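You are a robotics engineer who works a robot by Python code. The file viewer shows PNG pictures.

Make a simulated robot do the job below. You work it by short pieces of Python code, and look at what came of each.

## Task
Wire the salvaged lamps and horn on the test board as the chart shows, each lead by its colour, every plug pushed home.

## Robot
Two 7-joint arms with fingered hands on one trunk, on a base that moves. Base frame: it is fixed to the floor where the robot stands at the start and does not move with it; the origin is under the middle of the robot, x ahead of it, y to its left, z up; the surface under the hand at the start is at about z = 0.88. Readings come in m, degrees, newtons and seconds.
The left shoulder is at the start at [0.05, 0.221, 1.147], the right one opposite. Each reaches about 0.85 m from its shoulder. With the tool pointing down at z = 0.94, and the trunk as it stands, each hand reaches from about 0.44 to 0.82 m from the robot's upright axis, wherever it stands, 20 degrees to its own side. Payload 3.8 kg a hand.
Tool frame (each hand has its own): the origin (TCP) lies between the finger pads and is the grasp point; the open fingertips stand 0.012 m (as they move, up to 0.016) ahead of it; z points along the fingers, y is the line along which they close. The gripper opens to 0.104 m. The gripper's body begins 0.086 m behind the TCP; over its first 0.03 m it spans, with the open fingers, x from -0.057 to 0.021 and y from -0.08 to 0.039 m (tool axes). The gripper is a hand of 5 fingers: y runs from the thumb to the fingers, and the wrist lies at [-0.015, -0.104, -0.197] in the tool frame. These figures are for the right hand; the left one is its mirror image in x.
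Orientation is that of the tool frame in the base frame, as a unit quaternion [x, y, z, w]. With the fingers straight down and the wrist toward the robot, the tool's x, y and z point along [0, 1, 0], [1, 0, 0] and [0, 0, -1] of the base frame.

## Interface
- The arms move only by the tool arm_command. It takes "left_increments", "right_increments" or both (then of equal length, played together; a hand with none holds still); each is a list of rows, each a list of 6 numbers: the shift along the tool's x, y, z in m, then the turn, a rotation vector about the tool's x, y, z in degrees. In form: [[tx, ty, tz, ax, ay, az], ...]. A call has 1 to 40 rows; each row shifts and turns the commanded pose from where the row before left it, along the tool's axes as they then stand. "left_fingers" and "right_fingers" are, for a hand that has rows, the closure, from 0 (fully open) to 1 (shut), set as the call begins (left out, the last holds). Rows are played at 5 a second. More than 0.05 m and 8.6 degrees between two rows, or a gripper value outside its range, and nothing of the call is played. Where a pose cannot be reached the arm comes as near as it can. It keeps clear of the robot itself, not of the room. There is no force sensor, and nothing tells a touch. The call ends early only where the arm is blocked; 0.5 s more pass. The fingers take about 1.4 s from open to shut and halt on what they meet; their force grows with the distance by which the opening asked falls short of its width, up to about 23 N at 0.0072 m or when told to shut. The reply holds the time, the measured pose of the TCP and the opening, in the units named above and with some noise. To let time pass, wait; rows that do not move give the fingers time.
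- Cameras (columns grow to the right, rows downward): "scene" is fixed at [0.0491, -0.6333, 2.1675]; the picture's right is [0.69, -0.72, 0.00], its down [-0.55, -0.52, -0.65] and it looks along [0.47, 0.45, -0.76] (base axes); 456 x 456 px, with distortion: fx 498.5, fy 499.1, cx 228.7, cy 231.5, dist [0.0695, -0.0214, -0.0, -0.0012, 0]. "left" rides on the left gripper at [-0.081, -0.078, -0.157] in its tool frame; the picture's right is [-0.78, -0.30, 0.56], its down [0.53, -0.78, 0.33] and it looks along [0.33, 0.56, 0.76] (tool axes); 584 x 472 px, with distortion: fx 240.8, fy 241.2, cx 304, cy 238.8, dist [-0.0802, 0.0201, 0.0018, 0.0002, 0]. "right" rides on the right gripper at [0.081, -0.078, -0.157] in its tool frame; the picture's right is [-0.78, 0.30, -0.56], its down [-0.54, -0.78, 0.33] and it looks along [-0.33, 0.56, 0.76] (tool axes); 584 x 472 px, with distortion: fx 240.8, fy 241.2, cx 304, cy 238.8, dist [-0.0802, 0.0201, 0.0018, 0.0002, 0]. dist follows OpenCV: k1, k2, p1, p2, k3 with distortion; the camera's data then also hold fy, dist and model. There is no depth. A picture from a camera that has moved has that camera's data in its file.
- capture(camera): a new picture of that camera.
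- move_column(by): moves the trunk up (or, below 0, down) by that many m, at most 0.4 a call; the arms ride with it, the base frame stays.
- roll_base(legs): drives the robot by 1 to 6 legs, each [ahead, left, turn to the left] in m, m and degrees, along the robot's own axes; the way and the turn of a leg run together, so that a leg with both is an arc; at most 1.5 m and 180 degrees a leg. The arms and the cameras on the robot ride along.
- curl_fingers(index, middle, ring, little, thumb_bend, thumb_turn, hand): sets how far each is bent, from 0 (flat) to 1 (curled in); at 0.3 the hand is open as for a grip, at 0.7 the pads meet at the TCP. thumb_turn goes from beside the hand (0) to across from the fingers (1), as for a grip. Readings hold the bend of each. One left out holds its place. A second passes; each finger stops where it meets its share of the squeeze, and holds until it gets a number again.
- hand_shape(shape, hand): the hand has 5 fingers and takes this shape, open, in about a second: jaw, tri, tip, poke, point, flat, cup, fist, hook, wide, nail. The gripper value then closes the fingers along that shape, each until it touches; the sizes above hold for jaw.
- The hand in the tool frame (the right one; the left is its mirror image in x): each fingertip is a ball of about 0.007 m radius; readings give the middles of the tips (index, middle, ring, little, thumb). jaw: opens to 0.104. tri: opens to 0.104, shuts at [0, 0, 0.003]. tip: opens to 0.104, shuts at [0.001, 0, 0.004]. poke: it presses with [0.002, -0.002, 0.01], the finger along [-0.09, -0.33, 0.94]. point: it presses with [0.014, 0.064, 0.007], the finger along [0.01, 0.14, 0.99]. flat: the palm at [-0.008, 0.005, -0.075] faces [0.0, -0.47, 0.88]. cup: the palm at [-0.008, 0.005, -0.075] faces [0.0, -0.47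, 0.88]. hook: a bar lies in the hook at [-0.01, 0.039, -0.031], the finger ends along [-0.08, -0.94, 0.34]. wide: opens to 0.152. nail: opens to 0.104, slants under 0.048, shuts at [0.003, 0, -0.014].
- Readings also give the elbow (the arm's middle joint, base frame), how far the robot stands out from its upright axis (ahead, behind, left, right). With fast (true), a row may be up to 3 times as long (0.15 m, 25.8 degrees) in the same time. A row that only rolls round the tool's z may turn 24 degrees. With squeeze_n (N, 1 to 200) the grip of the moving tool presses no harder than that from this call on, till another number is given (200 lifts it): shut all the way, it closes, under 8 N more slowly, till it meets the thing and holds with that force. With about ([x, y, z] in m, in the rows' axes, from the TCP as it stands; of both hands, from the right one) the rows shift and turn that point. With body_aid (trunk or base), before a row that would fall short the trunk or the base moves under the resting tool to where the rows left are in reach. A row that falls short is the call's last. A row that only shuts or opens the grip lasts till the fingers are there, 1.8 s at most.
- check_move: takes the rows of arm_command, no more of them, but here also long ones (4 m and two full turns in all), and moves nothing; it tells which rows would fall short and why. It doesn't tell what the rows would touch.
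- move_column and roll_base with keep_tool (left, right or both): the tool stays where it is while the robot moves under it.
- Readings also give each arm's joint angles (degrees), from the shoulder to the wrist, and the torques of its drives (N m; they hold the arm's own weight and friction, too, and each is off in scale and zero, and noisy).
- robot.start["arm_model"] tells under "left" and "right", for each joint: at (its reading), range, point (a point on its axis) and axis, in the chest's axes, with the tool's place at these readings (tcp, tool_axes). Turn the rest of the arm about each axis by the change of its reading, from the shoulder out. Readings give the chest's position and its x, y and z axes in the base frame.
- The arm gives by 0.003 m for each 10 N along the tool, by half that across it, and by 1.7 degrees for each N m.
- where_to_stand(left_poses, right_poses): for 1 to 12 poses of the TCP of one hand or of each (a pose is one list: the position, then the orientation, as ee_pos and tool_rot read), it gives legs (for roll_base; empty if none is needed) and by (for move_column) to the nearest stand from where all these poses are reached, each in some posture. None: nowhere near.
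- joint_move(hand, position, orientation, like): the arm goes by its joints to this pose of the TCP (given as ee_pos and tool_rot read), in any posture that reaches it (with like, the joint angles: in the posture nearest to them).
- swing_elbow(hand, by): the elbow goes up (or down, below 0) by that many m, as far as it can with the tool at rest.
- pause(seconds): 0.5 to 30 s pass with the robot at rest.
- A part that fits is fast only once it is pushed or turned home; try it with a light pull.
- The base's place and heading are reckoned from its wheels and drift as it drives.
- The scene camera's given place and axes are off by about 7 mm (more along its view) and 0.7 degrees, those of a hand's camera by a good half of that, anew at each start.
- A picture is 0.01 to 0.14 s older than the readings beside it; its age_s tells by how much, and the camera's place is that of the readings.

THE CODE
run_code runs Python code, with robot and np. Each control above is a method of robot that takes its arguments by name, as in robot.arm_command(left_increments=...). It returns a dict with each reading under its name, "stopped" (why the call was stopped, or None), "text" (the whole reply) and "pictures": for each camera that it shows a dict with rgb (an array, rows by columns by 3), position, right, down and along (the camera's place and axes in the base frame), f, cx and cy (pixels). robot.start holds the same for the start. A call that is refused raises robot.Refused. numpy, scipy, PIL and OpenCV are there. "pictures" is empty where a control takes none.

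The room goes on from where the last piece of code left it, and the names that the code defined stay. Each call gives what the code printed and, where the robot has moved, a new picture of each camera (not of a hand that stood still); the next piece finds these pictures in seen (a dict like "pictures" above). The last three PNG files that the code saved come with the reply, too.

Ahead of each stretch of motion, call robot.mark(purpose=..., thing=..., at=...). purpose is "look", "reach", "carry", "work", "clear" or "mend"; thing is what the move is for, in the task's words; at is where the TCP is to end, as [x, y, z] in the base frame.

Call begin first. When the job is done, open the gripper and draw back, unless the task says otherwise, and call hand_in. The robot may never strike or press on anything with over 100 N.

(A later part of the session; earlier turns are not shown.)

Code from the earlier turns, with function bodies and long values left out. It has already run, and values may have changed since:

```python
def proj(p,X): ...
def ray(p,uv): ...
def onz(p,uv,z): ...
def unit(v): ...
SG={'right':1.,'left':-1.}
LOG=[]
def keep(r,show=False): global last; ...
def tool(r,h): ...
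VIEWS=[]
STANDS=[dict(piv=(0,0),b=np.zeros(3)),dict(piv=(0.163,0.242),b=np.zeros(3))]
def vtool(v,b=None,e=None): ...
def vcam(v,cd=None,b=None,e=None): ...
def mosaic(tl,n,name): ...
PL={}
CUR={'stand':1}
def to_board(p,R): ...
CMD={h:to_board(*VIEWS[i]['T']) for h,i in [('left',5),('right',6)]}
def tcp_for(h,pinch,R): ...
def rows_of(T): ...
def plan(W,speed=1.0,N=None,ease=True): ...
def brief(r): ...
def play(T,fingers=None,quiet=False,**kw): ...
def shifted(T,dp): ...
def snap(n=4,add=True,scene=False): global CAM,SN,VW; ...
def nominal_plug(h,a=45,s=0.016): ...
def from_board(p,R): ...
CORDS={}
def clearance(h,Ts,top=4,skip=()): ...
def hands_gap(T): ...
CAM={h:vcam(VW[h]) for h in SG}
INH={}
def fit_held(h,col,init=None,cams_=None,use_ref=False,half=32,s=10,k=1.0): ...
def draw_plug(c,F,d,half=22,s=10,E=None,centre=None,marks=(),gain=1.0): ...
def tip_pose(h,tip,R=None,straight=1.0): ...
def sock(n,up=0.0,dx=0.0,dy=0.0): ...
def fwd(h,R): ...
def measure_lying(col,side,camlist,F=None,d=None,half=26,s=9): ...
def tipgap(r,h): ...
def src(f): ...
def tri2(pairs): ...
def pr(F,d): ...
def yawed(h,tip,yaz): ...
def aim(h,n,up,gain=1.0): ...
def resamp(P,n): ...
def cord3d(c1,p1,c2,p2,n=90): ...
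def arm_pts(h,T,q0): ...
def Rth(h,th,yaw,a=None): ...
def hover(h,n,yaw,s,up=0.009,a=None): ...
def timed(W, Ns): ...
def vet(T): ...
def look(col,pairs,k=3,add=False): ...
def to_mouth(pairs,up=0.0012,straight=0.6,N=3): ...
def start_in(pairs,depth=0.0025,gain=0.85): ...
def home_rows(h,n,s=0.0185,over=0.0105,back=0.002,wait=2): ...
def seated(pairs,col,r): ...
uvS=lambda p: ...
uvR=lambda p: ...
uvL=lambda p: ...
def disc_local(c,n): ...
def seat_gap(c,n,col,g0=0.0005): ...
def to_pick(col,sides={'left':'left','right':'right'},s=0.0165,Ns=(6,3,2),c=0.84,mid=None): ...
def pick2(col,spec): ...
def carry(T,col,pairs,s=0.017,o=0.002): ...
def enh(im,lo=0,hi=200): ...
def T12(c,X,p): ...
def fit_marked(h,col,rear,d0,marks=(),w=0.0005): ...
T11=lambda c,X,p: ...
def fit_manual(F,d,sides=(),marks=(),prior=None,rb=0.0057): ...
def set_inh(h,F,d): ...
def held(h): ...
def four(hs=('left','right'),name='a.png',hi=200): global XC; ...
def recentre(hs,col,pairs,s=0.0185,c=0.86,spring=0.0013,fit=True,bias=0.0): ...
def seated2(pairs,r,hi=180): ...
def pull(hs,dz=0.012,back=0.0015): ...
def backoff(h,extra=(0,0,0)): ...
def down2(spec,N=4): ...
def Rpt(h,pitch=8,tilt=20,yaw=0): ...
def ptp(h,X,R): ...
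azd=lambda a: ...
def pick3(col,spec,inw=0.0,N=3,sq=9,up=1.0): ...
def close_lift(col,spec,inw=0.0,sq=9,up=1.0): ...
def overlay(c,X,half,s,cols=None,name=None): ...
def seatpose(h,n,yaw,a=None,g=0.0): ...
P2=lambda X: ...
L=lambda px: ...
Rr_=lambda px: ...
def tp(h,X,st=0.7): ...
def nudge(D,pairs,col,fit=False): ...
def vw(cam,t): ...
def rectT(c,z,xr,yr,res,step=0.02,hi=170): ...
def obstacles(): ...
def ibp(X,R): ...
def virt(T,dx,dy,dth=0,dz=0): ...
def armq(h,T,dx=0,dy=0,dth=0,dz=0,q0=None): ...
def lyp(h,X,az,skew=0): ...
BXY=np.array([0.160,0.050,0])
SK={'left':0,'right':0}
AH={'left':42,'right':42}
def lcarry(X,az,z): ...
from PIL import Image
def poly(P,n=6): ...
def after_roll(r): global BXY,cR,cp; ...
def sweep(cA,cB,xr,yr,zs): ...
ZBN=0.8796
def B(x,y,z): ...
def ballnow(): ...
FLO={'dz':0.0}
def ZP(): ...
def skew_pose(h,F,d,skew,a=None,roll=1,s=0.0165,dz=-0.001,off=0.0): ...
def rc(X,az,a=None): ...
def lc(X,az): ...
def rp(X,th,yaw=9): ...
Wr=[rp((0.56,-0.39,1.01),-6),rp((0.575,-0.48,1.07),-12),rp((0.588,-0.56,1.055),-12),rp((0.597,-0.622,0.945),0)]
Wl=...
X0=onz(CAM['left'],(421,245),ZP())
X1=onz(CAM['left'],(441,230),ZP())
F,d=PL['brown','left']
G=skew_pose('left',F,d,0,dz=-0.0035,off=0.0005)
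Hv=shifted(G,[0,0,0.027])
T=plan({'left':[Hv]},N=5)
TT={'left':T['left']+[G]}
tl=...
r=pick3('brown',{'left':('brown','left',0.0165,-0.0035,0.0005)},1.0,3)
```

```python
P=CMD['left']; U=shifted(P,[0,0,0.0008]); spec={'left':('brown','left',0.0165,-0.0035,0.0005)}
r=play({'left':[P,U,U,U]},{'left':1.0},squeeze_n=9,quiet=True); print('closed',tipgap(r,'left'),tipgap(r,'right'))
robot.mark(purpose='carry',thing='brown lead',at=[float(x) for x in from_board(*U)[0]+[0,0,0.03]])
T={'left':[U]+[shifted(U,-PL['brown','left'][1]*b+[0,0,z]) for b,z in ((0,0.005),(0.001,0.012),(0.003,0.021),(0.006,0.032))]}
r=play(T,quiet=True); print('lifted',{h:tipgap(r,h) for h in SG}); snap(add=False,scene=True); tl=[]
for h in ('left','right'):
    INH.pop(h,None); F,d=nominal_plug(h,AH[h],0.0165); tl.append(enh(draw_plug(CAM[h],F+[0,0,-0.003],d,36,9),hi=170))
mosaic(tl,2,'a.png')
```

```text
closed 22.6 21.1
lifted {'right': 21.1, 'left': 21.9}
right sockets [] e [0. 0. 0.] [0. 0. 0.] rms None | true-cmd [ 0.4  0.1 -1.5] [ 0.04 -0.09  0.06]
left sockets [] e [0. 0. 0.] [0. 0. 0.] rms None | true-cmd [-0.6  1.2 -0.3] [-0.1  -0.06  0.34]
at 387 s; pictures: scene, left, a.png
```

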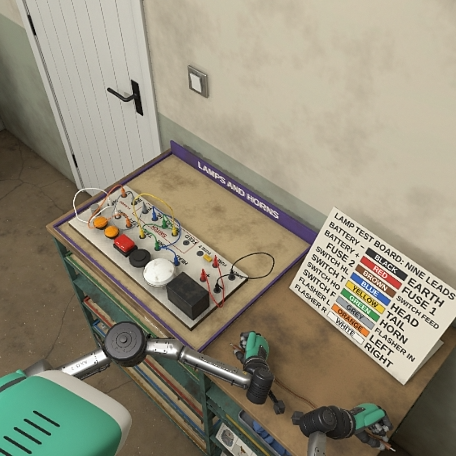

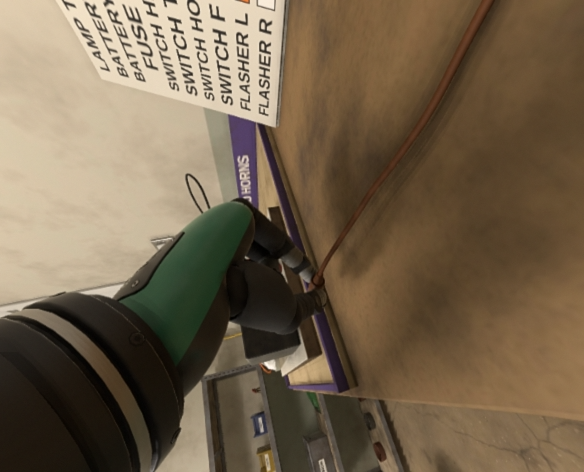

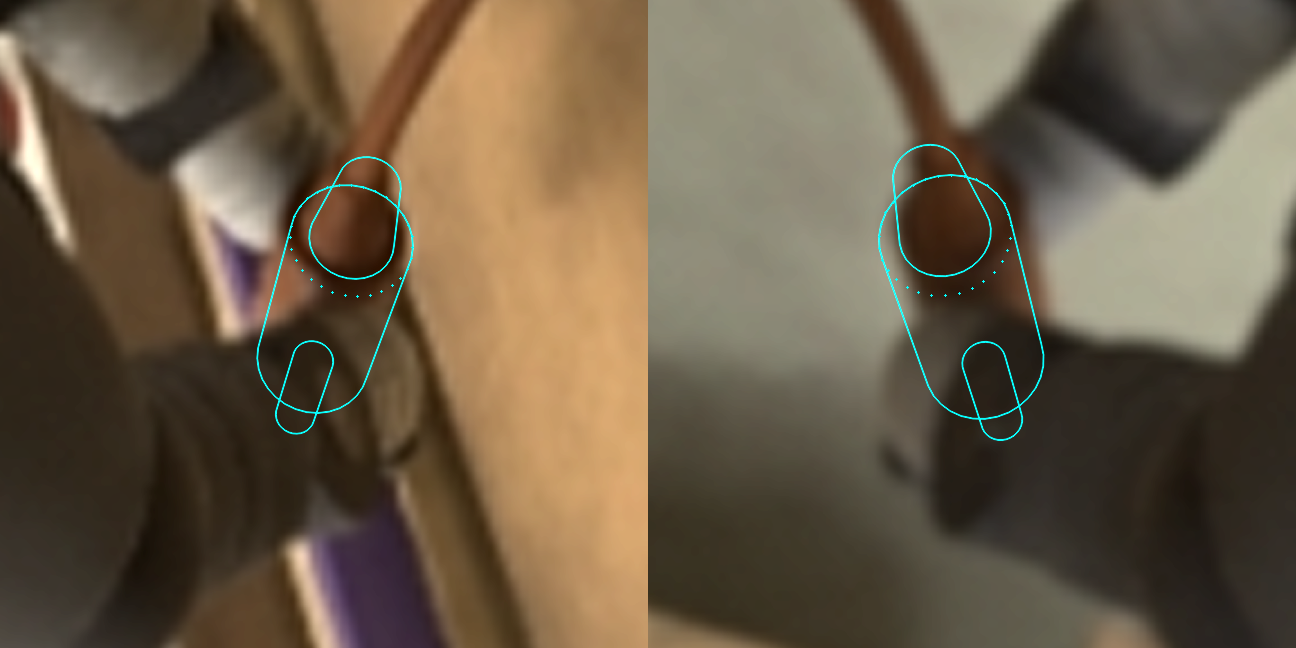

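```python
FLO['dz']=0.0; PAIR={'left':'FEED','right':'FUSE2'}
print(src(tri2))
vl=[x for x in VIEWS if x['cam']=='left' and x['stand']==CUR['stand']][0]; vr=[x for x in VIEWS if x['cam']=='right' and x['stand']==CUR['stand']][0]
cl_,cr_=vcam(vl),vcam(vr)
# black loop: sweep each left-image point along its ray and match in the right image
def darkness(c,X):
    uv=proj(c,X); g=c['rgb'].astype(float).mean(2); from scipy.ndimage import map_coordinates
    return map_coordinates(g,[uv[...,1],uv[...,0]],order=1)
for uv in ((317,225),(318,200),(326,182),(337,178),(352,188),(357,205),(345,235),(334,255)):
    r_=ray(cl_,uv); t=np.arange(0.35,0.8,0.002); X=np.array(cl_['position'])+t[:,None]*r_; m=(X[:,2]>0.94); X=X[m]
    s=darkness(cr_,X)+darkness(CAM['scene'],X); i=np.argsort(s)[:2]; print(uv,X[i].round(3).tolist(),s[i].round())
sk2=['cord '+c for c in CORDS]
for yl in (15,22,30,38):
    print('L',yl,clearance('left',tcp_for('left',sock('FEED',0.0165),Rth('left',90,yl)),4,sk2))
for yr in (18,24,30,36):
    print('R',yr,clearance('right',tcp_for('right',sock('FUSE2',0.0165),Rth('right',90,yr)),4,sk2))
for yl,yr in ((22,24),(25,28),(30,30)):
    A=tcp_for('left',sock('FEED',0.0165),Rth('left',90,yl)); B_=tcp_for('right',sock('FUSE2',0.0165),Rth('right',90,yr)); print(yl,yr,hands_gap({'left':[A],'right':[B_]}))
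    for bx in (0.04,0.10,0.15):
        print('    ',bx,armq('left',A,bx-BXY[0],0.154-BXY[1],q0=[100,55,-85,110,110,-40,60]),armq('right',B_,bx-BXY[0],0.154-BXY[1],q0=[100,55,-85,110,-110,40,-120]))
```

```text
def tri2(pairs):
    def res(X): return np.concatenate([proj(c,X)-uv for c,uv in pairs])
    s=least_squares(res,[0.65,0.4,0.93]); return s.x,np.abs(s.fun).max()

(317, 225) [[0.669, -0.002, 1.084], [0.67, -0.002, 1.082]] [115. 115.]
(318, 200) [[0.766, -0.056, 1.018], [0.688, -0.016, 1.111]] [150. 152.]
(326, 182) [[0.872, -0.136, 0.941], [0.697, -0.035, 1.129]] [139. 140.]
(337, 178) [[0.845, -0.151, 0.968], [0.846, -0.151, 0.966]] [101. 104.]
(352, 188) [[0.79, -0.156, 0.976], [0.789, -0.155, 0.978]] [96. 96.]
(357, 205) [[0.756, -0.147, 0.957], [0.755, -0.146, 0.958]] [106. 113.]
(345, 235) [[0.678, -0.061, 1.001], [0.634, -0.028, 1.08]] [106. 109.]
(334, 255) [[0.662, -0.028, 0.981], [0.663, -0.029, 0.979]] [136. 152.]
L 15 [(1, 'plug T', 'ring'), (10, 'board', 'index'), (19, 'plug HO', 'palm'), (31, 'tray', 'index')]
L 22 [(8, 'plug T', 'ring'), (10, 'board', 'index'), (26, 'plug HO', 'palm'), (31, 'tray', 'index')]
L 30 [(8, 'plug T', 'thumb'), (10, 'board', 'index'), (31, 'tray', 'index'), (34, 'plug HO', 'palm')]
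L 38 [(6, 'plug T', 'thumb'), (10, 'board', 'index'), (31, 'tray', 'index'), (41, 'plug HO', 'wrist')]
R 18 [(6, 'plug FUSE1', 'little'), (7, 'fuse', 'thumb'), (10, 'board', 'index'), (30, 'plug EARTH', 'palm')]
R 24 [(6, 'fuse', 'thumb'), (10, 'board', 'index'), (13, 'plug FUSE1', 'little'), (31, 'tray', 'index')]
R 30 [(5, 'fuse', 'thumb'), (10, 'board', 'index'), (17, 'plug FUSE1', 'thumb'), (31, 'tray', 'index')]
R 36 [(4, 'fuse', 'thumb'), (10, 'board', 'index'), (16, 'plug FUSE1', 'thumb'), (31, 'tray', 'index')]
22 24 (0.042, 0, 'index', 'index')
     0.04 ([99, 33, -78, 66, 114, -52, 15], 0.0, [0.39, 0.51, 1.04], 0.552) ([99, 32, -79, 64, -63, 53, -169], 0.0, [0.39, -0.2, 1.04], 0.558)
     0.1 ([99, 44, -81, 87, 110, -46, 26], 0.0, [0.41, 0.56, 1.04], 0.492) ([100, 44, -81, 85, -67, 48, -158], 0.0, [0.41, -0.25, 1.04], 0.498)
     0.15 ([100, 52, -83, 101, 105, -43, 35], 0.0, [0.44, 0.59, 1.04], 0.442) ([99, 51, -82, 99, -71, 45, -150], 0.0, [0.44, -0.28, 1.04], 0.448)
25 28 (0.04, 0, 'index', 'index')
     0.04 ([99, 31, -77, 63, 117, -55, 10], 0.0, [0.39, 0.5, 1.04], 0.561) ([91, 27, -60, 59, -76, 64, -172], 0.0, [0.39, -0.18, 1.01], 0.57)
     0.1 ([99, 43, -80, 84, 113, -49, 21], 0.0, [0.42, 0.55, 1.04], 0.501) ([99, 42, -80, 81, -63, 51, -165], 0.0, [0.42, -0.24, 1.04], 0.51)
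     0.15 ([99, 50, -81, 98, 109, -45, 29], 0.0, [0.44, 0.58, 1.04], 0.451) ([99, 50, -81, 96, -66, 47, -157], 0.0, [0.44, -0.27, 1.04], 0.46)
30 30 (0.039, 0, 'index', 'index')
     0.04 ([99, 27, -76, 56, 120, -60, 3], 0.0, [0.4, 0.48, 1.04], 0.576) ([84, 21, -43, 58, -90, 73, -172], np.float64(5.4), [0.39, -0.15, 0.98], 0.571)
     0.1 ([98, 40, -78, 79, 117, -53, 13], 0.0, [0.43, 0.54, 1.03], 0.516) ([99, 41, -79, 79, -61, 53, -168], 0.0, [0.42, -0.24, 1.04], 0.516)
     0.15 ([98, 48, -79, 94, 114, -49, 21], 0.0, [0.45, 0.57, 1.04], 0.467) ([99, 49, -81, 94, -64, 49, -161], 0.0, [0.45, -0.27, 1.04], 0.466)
at 387 s; pictures: none, as the robot has not moved
```

```python
CORDS['black']=poly([(0.716,-0.0186,0.95),(0.725,-0.025,0.99),(0.766,-0.056,1.018),(0.82,-0.11,1.0),(0.846,-0.151,0.968),(0.79,-0.156,0.976),(0.73,-0.11,0.995),(0.678,-0.061,1.001),(0.662,-0.028,0.981),(0.6517,-0.0188,0.95)])
YW={'left':25,'right':25}
W={'left':[tcp_for('left',(0.552,-0.19,1.0),Rth('left',33,2)),tcp_for('left',(0.563,-0.165,1.075),Rth('left',66,14)),tcp_for('left',(0.575,-0.16,1.11),Rth('left',90,25))],
   'right':[tcp_for('right',(0.59,-0.55,1.005),Rth('right',33,11)),tcp_for('right',(0.583,-0.415,1.075),Rth('right',66,18)),tcp_for('right',(0.575,-0.225,1.11),Rth('right',90,25))]}
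T=timed(W,[6,6,7])
ok=vet(T)
for h in SG:
    q=np.radians(LOG[-1][h+'_joint angles'])
    for i in list(range(0,len(T[h]),4))+[len(T[h])-1]:
        P,q=arm_pts(h,T[h][i],q); print(h,i,np.degrees(q).round().astype(int).tolist(),'elb',P[3].round(2),'wr',P[5].round(2))
if ok:
    robot.mark(purpose='carry',thing='brown lead to FEED and FUSE 2',at=[float(x) for x in from_board(*T['left'][-1])[0]])
    r=play(T); print({h:tipgap(r,h) for h in SG}); snap(add=False,scene=True); tl=[]
    for h in ('left','right'):
        F,d=nominal_plug(h,AH[h],0.017); F=F+fwd(h,vtool(VW[h])[1])*0.002
        tl+=fit_held(h,'brown',init=(F,d),half=30,s=11)
    mosaic(tl,2,'a.png')
```

```text
left max step 0.019 5.8 [(33, 'tray', 'index', 0), (76, 'rimR', 'index', 0), (98, 'cord red', 'little', 6), (102, 'rimF', 'thumb', 0)]
right max step 0.036 5.6 [(58, 'tray', 'index', 0), (179, 'cord red', 'index', 17), (202, 'cord black', 'index', 17), (208, 'chart', 'index', 0)]
hands (0.033, 0, 'camera', 'camera')
in reach
right 0 [127, 62, -112, 98, -137, 70, -160] elb [ 0.18 -0.66  1.11] wr [ 0.47 -0.5   1.09]
right 4 [130, 63, -105, 92, -112, 69, -166] elb [ 0.18 -0.66  1.12] wr [ 0.48 -0.53  1.17]
right 8 [131, 58, -98, 83, -89, 71, -169] elb [ 0.19 -0.65  1.13] wr [ 0.49 -0.54  1.23]
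right 12 [129, 51, -91, 74, -69, 72, -167] elb [ 0.22 -0.62  1.14] wr [ 0.51 -0.52  1.26]
right 16 [126, 40, -88, 72, -60, 67, -158] elb [ 0.26 -0.58  1.15] wr [ 0.53 -0.43  1.27]
right 19 [122, 35, -85, 68, -54, 63, -157] elb [ 0.28 -0.56  1.14] wr [ 0.54 -0.4   1.25]
left 0 [113, -13, -102, 57, 51, -109, 50] elb [ 0.31 -0.06  1.09] wr [ 0.46 -0.35  1.06]
left 4 [117, 5, -89, 76, 57, -102, 56] elb [0.32 0.03 1.12] wr [ 0.45 -0.27  1.15]
left 8 [116, 20, -75, 84, 66, -93, 54] elb [0.31 0.1  1.12] wr [ 0.45 -0.17  1.23]
left 12 [110, 29, -63, 83, 79, -82, 45] elb [0.3  0.15 1.1 ] wr [ 0.48 -0.07  1.26]
left 16 [107, 29, -56, 74, 91, -79, 36] elb [0.3  0.15 1.08] wr [ 0.52 -0.02  1.27]
left 19 [103, 28, -51, 68, 99, -77, 30] elb [0.3  0.15 1.07] wr [0.54 0.01 1.25]
t 391.6 stopped None chest [-0.0067, -0.1918, 1.0693]
right pos [ 0.5776 -0.2288  1.1164] err mm [-0.6 -1.6  2.7] deg 0.27 open 0.0 q [120, 35, -81, 68, -57, 65, -156] elbow [0.27, -0.56, 1.13] tips [0.0017, 0.0099, 0.0065] [0.0004, -0.0109, 0.0031]
left pos [ 0.5778 -0.1573  1.1141] err mm [-0.4  0.6  0.4] deg 0.29 open 0.0026 q [100, 25, -44, 68, 92, -81, 30] elbow [0.31, 0.14, 1.06] tips [-0.0003, 0.0105, 0.0051] [0.0003, -0.0102, 0.0037]
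{'right': 21.1, 'left': 20.8}
right sockets ['EARTH'] e [-0.9  0.7  0.1] [0.06 0.06 0.11] rms 0.02 | true-cmd [-1.5 -1.7  2.1] [ 0.03  0.11 -0.17]
left sockets [] e [0. 0. 0.] [0. 0. 0.] rms None | true-cmd [-0.4  0.3  0.7] [ 0.17 -0.19  0.07]
left brown tip [ 0.5703 -0.1642  1.0794] tilt xy deg [-5.7 -4.7] | in hand: s 18.0 y -0.3 n -2.2 piv -6.9 yaw -3.2 | n [17, 50] sd [0.3 0.5 0.3 1.3 0.7] rms 0.64
right brown tip [ 0.574  -0.2227  1.0821] tilt xy deg [-0.2  1.5] | in hand: s 16.6 y 1.9 n 2.6 piv 1.4 yaw 0.5 | n [35, 51] sd [0.1 0.3 0.2 0.7 0.5] rms 0.46
at 392 s; pictures: scene, right, left, a.png
```

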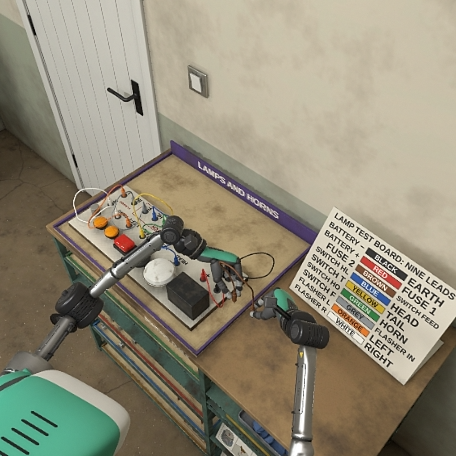

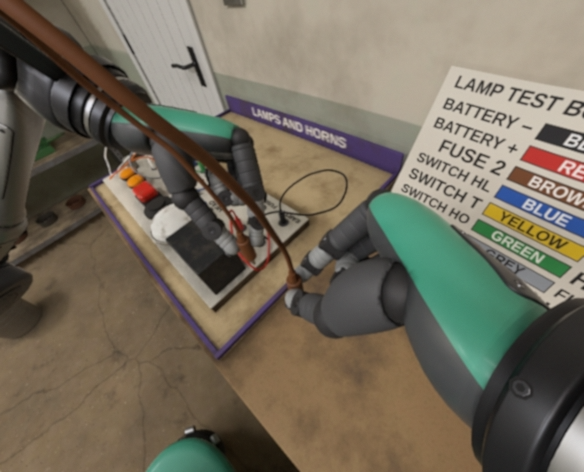

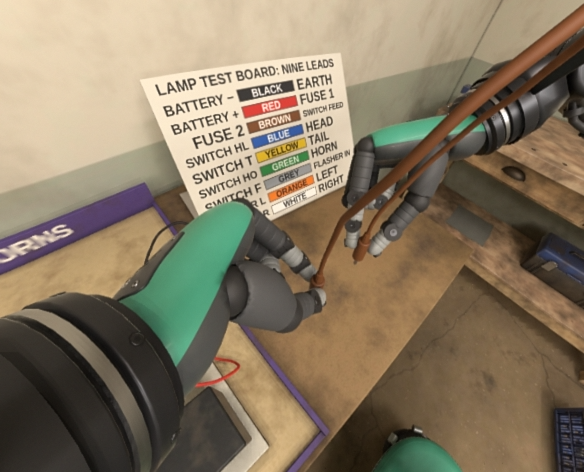

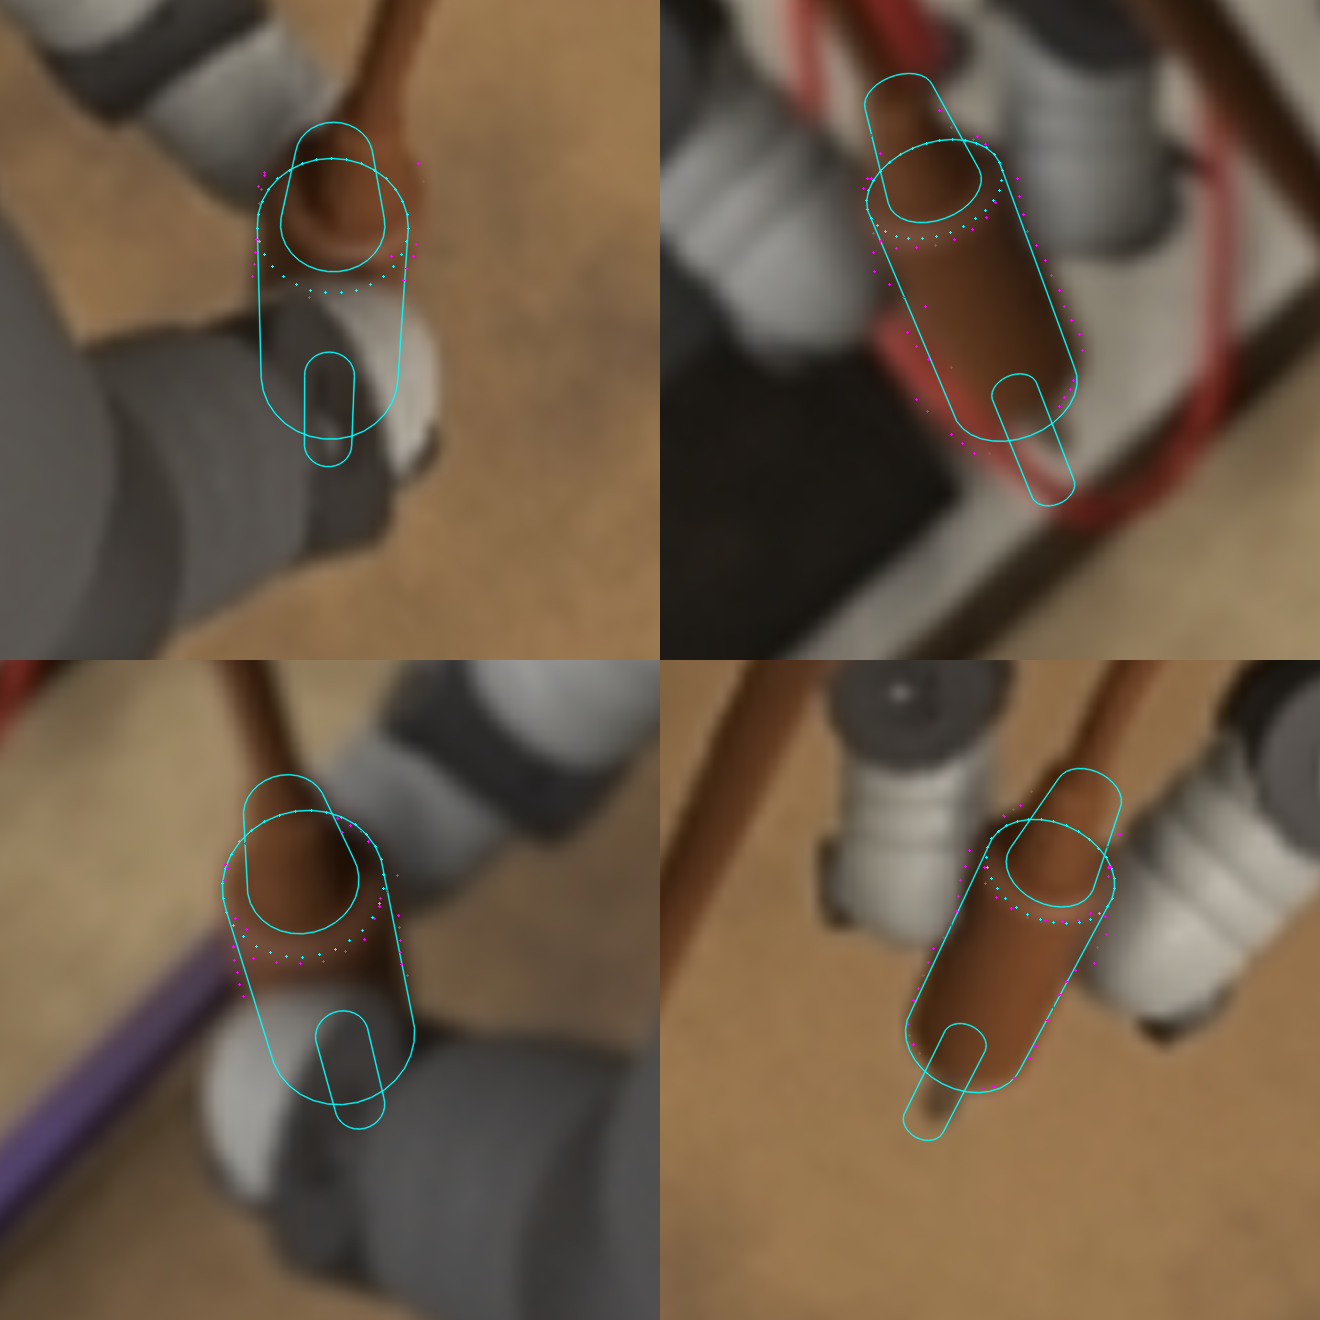

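```python
robot.mark(purpose='carry',thing='brown lead to FEED and FUSE 2',at=[0.748,0.188,1.114])
r=keep(robot.swing_elbow(hand='left',by=0.08)); print(r['left_elbow'],r['left_joint angles'],r['stopped'])
r=keep(robot.roll_base(legs=[[0.171,0.346,0]])); after_roll(r); brief(r); print({h:tipgap(r,h) for h in SG}); snap(scene=True)
Image.fromarray(SN['right']['rgb'].astype(np.uint8)).resize((1168,944),Image.LANCZOS).save('r.png')
```

```text
[0.2794, 0.1696, 1.132] [121.5, 34.5, -82.6, 68.4, 123.9, -63.9, 24.4] None
[0.1228, 0.1435, 0.3] None [0.166 0.143 1.064]
t 396.2 stopped None chest [0.1657, 0.1434, 1.0645]
right pos [0.7509 0.1106 1.1146] err mm [0. 0. 0.] deg 0.0 open 0.0 q [122, 35, -84, 68, -55, 64, -156] elbow [0.45, -0.22, 1.13] tips [0.0017, 0.0099, 0.0065] [0.0004, -0.0109, 0.0031]
left pos [0.7486 0.1836 1.1131] err mm [0. 0. 0.] deg 0.0 open 0.003 q [121, 34, -82, 68, 124, -64, 24] elbow [0.45, 0.51, 1.13] tips [-0.001, 0.0107, 0.0052] [-0.0005, -0.0111, 0.0036]
{'right': 21.1, 'left': 21.9}
right sockets ['L', 'FEED', 'FUSE2', 'FUSE1', 'EARTH', 'HORN', 'PLUS'] e [-1.4  4.6 -0.2] [0.05 0.19 0.1 ] rms 0.1 | true-cmd [-1.8  4.3 -0. ] [-0.02  0.2   0.04]
left sockets ['HL', 'HO', 'FEED', 'FUSE2', 'FUSE1', 'EARTH', 'HORN', 'HEAD', 'PLUS', 'MINUS'] e [-1.4  3.   0.1] [0.17 0.14 0.1 ] rms 0.06 | true-cmd [-1.5  2.4  0.7] [0.13 0.09 0.13]
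at 396 s; pictures: scene, right, left, r.png
```

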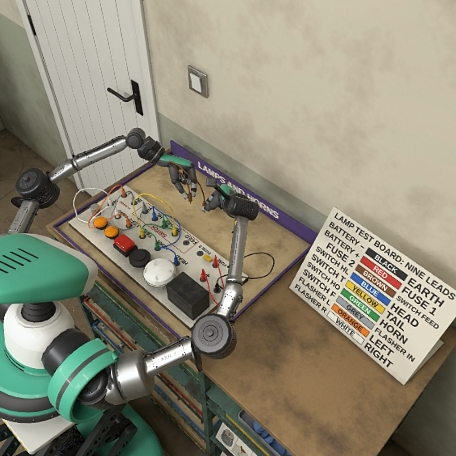

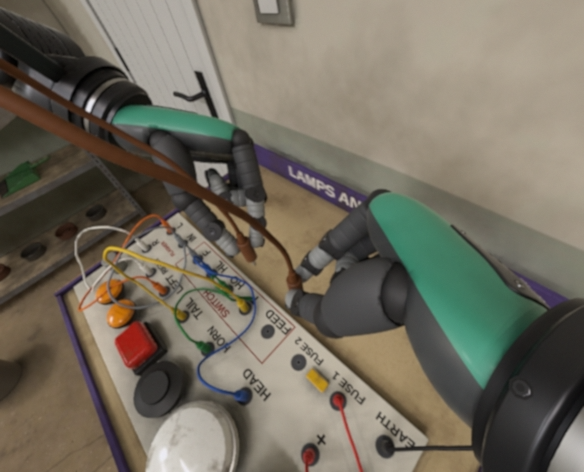

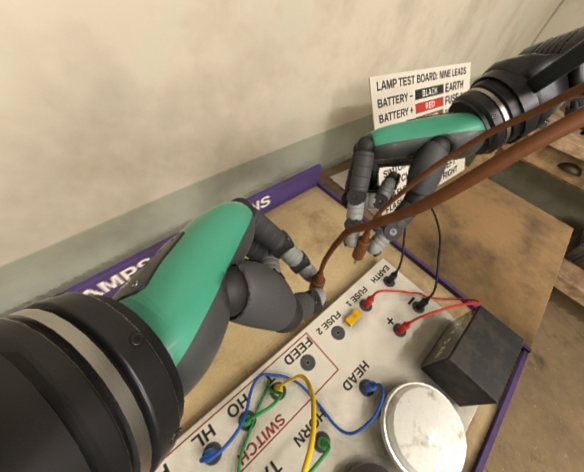

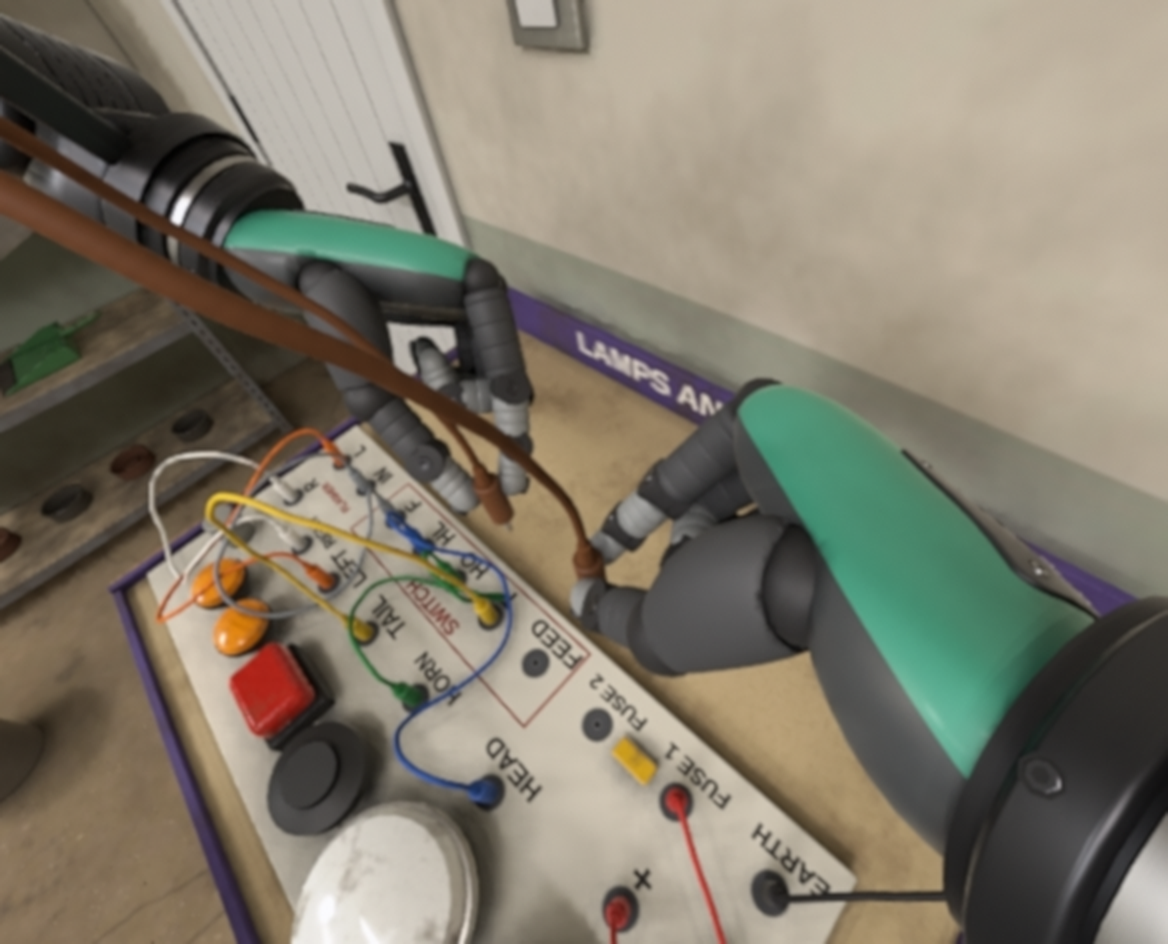

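```python
STANDS[CUR['stand']]['b']+=np.array([-0.0007,0.0038,0.0008])
for h in SG: CMD[h]=to_board(*tool(LOG[-1],h))
snap(n=6,add=False); tl=[]
for h in ('left','right'):
    F,d=nominal_plug(h,AH[h],0.017); F=F+fwd(h,vtool(VW[h])[1])*0.002
    tl+=fit_held(h,'brown',init=(F,d),half=30,s=11)
mosaic(tl,2,'b.png')
W={h:[tcp_for(h,sock(n,0.10)+[0.016,0,0],Rth(h,90,25)),hover(h,n,25,0.018,up=0.013)] for h,n in PAIR.items()}
T=timed(W,[4,5]); print(vet(T))
for h in SG:
    q=np.radians(LOG[-1][h+'_joint angles'])
    for i in (3,6,9):
        P,q=arm_pts(h,T[h][i],q)
    print(h,np.degrees(q).round().astype(int).tolist(),'elb',P[3].round(2),'wr',P[5].round(2))
```

```text
right sockets ['L', 'FEED', 'FUSE2', 'FUSE1', 'EARTH', 'HORN', 'PLUS'] e [-0.9  0.4 -0.1] [0.04 0.15 0.06] rms 0.1 | true-cmd [-1.3  0.   0. ] [-0.03  0.16 -0.  ]
left sockets ['HL', 'HO', 'FEED', 'FUSE2', 'FUSE1', 'EARTH', 'HORN', 'HEAD', 'PLUS', 'MINUS'] e [-0.8 -1.1  0.1] [0.12 0.11 0.06] rms 0.06 | true-cmd [-0.9 -1.7  0.7] [0.07 0.06 0.08]
left brown tip [0.7448 0.1799 1.0799] tilt xy deg [ 1.4 -0. ] | in hand: s 16.6 y 2.0 n -3.6 piv 0.3 yaw 1.3 | n [33, 51] sd [0.1 0.2 0.2 0.5 0.4] rms 0.29
right brown tip [0.7443 0.1183 1.0811] tilt xy deg [-2.  -1.6] | in hand: s 16.4 y 0.7 n 1.9 piv -0.6 yaw -2.2 | n [28, 51] sd [0.1 0.2 0.2 0.6 0.4] rms 0.31
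left max step 0.033 0.1 [(-10, 'cord yellow', 'thumb', 7), (1, 'cord blue', 'little', 7), (16, 'cord green', 'thumb', 7), (21, 'plug T', 'little', 7)]
right max step 0.033 0.1 [(20, 'cord black', 'palm', 7), (22, 'plug FUSE1', 'little', 7), (23, 'cord red', 'little', 7), (28, 'fuse', 'thumb', 7)]
hands (0.041, 3, 'index', 'index')
in reach
True
right [109, 47, -89, 89, -61, 46, -157] elb [ 0.43 -0.27  1.07] wr [ 0.69 -0.06  1.1 ]
left [108, 46, -87, 88, 119, -47, 22] elb [0.43 0.56 1.07] wr [0.69 0.36 1.1 ]
at 396 s; pictures: scene, b.png
```

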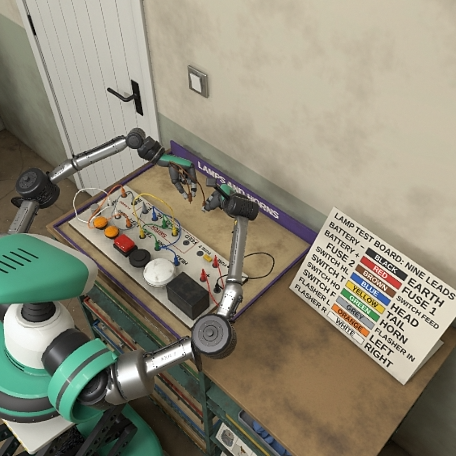

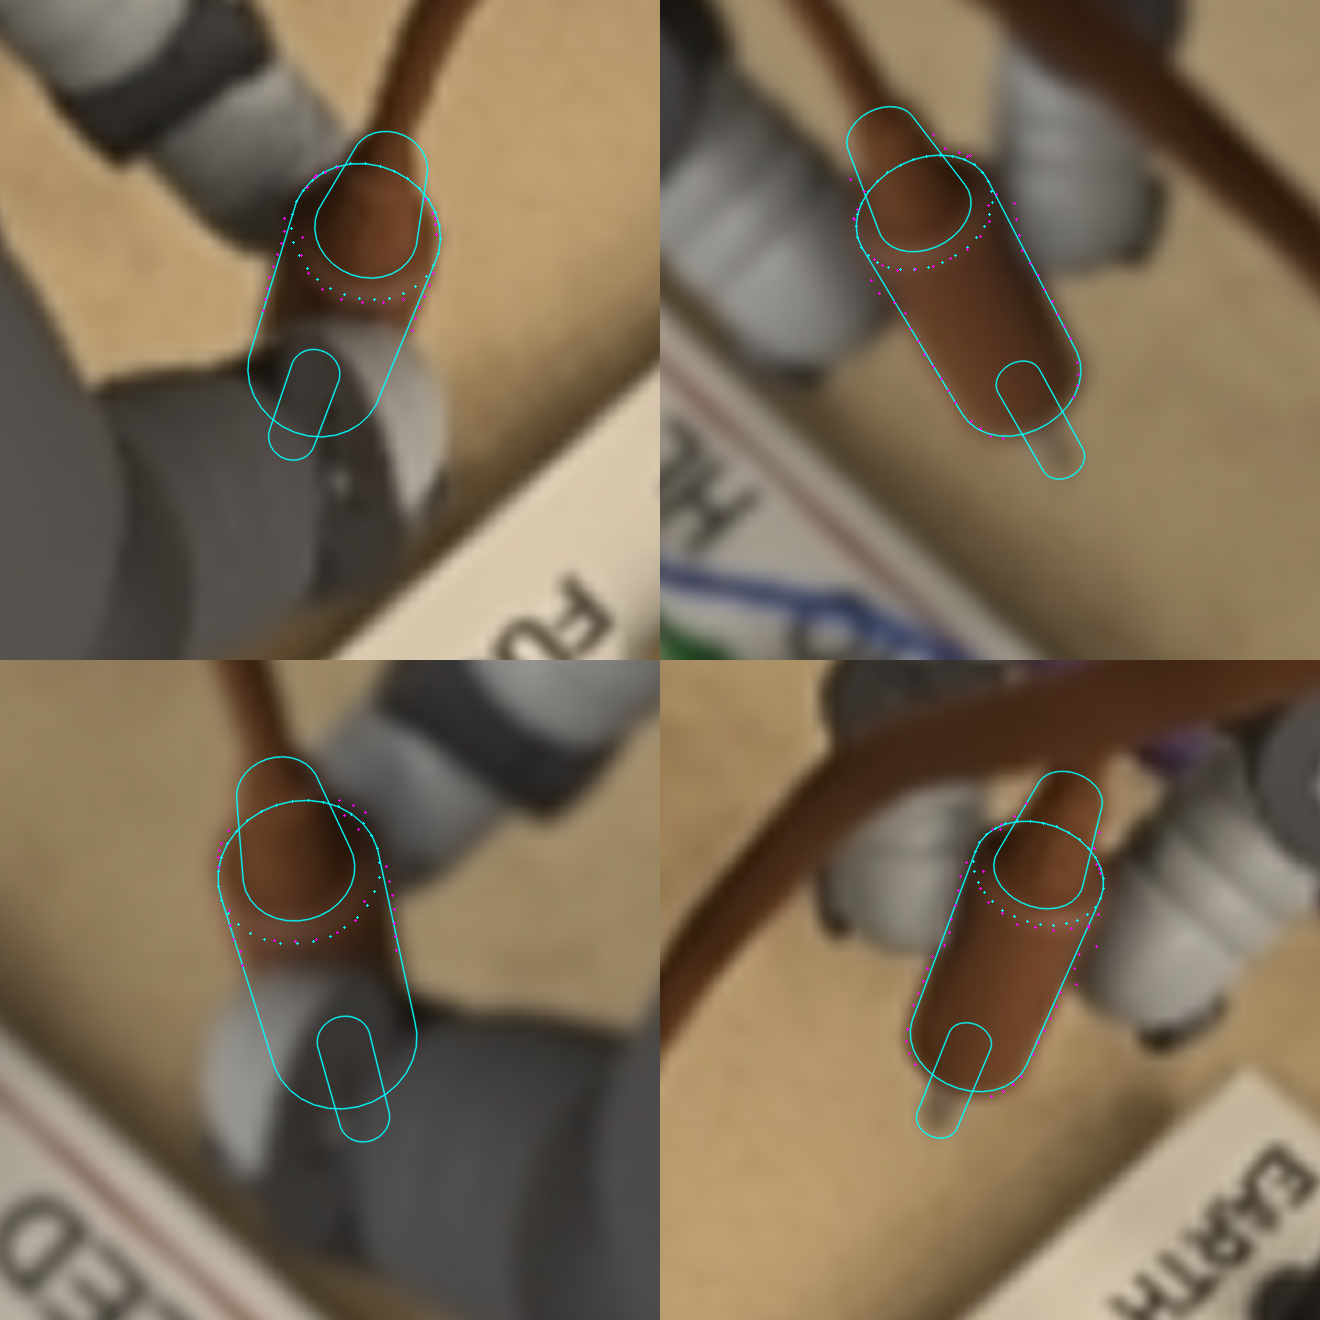

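```python
W={h:[tip_pose(h,sock(n,0.07)+[0.016,0,0],straight=0.4),tip_pose(h,sock(n,0.005),straight=0.7)] for h,n in PAIR.items()}
T=timed(W,[4,5])
if vet(T):
    robot.mark(purpose='work',thing='brown plugs into FEED and FUSE 2',at=[float(x) for x in from_board(*seatpose('left','FEED',25))[0]])
    r=play(T); print({h:tipgap(r,h) for h in SG}); E=look('brown',PAIR,k=1)
```

```text
left max step 0.033 0.1 [(-9, 'cord yellow', 'thumb', 6), (-8, 'cord blue', 'little', 7), (9, 'cord green', 'thumb', 7), (14, 'plug T', 'ring', 7)]
right max step 0.033 0.2 [(13, 'cord black', 'palm', 7), (18, 'plug FUSE1', 'little', 7), (19, 'cord red', 'thumb', 7), (19, 'fuse', 'thumb', 7)]
hands (0.045, 0, 'index', 'index')
in reach
t 398.4 stopped None chest [0.1661, 0.1436, 1.0642]
right pos [0.7188 0.1186 0.9512] err mm [-1.3  1.3  0.5] deg 0.17 open 0.0 q [107, 48, -88, 91, -62, 44, -158] elbow [0.42, -0.27, 1.06] tips [0.0017, 0.0099, 0.0065] [0.0004, -0.0109, 0.0031]
left pos [0.721 0.192 0.952] err mm [ 2.  -0.8  1.1] deg 0.48 open 0.0045 q [107, 46, -87, 89, 118, -47, 23] elbow [0.42, 0.56, 1.06] tips [-0.0017, 0.0095, 0.0034] [0.0001, -0.0122, 0.0036]
{'right': 21.1, 'left': 21.8}
right sockets ['FEED', 'PLUS'] e [-1.8 -0.3 -0.7] [-0.02  0.02  0.03] rms 0.01 | true-cmd [-2.8  0.3  0.4] [-0.08  0.03 -0.13]
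left sockets ['HORN', 'PLUS', 'MINUS'] e [-1.8 -1.2 -0. ] [-0.13  0.02 -0.02] rms 0.08 | true-cmd [-1.2 -1.6  0.8] [-0.08 -0.41  0.09]
left brown tip [0.7155 0.1841 0.9184] tilt xy deg [ 3.3 -2.1] | in hand: s 16.2 y 0.7 n -3.8 piv -0.5 yaw 4.4 | n [35, 49] sd [0.1 0.2 0.2 0.5 0.4] rms 0.33
    left FEED tip - hole mm [-0.8 -2.4  6.4] tilt [ 3.3 -2.1]
right brown tip [0.7137 0.1216 0.9175] tilt xy deg [-0.4 -0.7] | in hand: s 16.4 y 0.8 n 2.0 piv -0.8 yaw -2.1 | n [29, 46] sd [0.1 0.3 0.2 0.7 0.5] rms 0.43
    right FUSE2 tip - hole mm [-2.7  0.3  5.4] tilt [-0.4 -0.7]
at 399 s; pictures: scene, right, left, a.png
```

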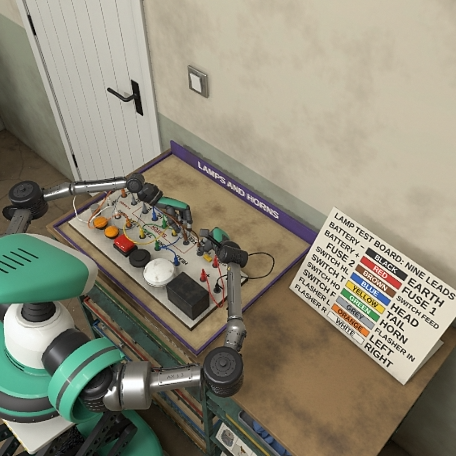

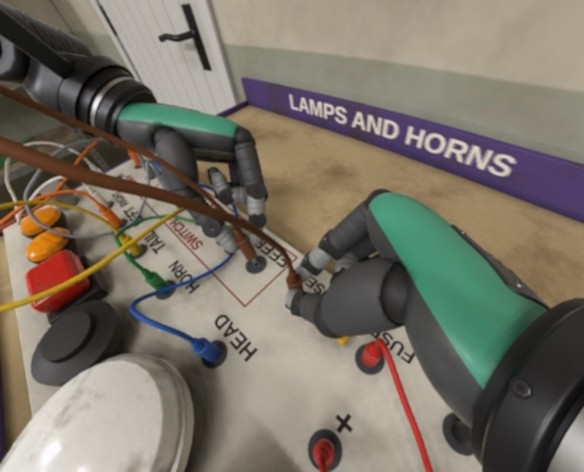

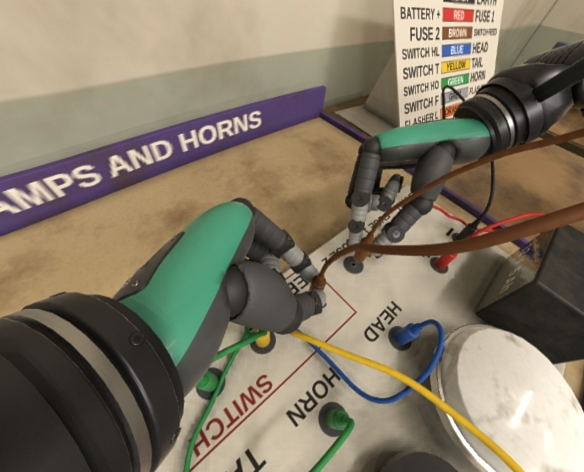

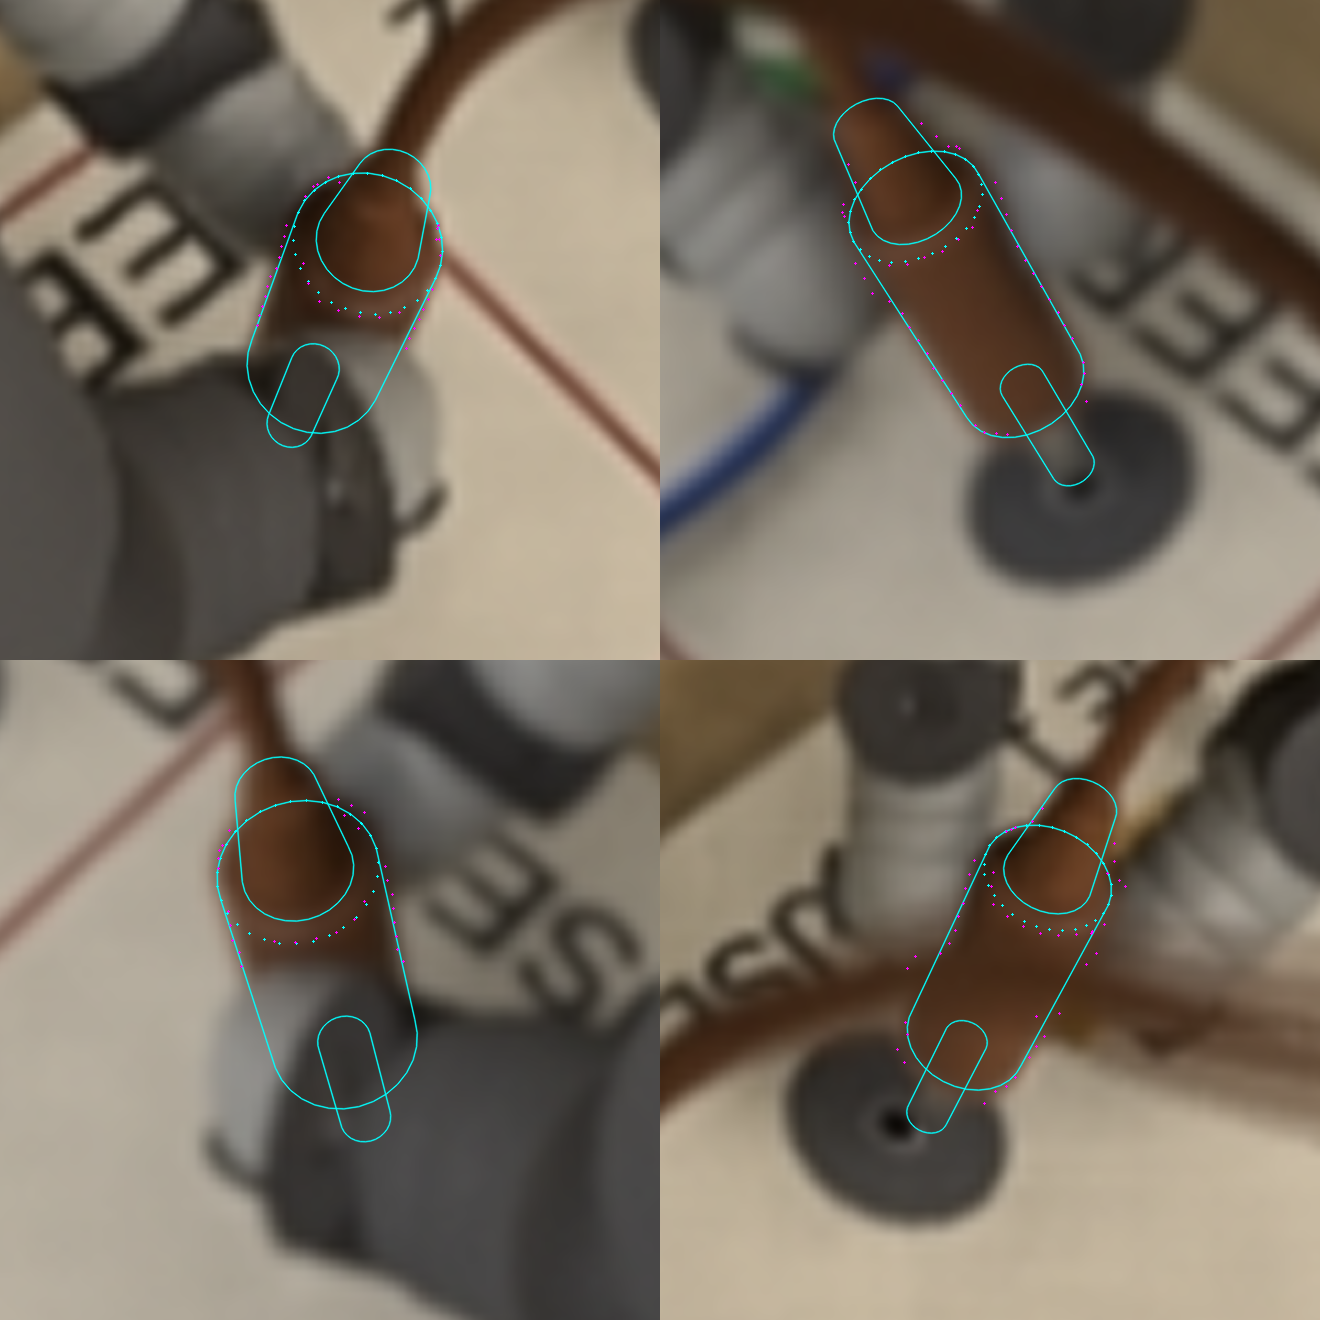

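```python
E=look('brown',PAIR,k=1)
r=to_mouth(PAIR,up=0.0012)
E=look('brown',PAIR,k=1); print({h:tipgap(r,h) for h in SG})
```

```text
right sockets ['FEED', 'RIGHT', 'PLUS'] e [-1.9 -0.2 -0.7] [0.02 0.05 0.15] rms 0.12 | true-cmd [-2.9  0.4  0.4] [-0.04  0.06 -0.01]
left sockets ['HORN'] e [-1.7 -1.1  0.3] [-0.01  0.03  0.06] rms 0.01 | true-cmd [-1.  -1.5  1.3] [ 0.04 -0.4   0.17]
left brown tip [0.7153 0.1852 0.9186] tilt xy deg [ 2.9 -0.7] | in hand: s 16.4 y 0.4 n -3.6 piv 0.6 yaw 3.5 | n [35, 49] sd [0.1 0.2 0.2 0.5 0.4] rms 0.32
    left FEED tip - hole mm [-1.  -1.3  6.6] tilt [ 2.9 -0.7]
right brown tip [0.7139 0.1236 0.9186] tilt xy deg [-0.2  2.5] | in hand: s 15.4 y 1.0 n 2.0 piv 1.9 yaw -0.5 | n [30, 36] sd [0.2 0.3 0.4 1.  0.5] rms 0.42
    right FUSE2 tip - hole mm [-2.5  2.3  6.5] tilt [-0.2  2.5]
right sockets ['FEED', 'RIGHT', 'HORN', 'PLUS'] e [-0.9  0.1  0.2] [ 0.08 -0.01  0.22] rms 0.2 | true-cmd [-2.3 -0.2  0.9] [ 0.06  0.14 -0.  ]
left sockets ['HORN', 'PLUS'] e [-1.2 -0.9 -0.3] [0.03 0.01 0.01] rms 0.01 | true-cmd [-1.4 -1.3  1. ] [-0.    0.2   0.16]
left brown tip [0.7153 0.1863 0.9136] tilt xy deg [ 0.9 -0.4] | in hand: s 16.1 y 0.3 n -3.6 piv 0.6 yaw 3.9 | n [34, 50] sd [0.1 0.2 0.2 0.6 0.4] rms 0.38
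    left FEED tip - hole mm [-1.  -0.2  1.6] tilt [ 0.9 -0.4]
right brown tip [0.7159 0.1209 0.9133] tilt xy deg [-0.6  0.8] | in hand: s 16.0 y 1.1 n 2.2 piv 1.8 yaw -1.1 | n [30, 33] sd [0.1 0.3 0.4 0.9 0.5] rms 0.36
    right FUSE2 tip - hole mm [-0.5 -0.4  1.2] tilt [-0.6  0.8]
{'right': 21.1, 'left': 21.1}
at 401 s; pictures: scene, right, left, a.png
```

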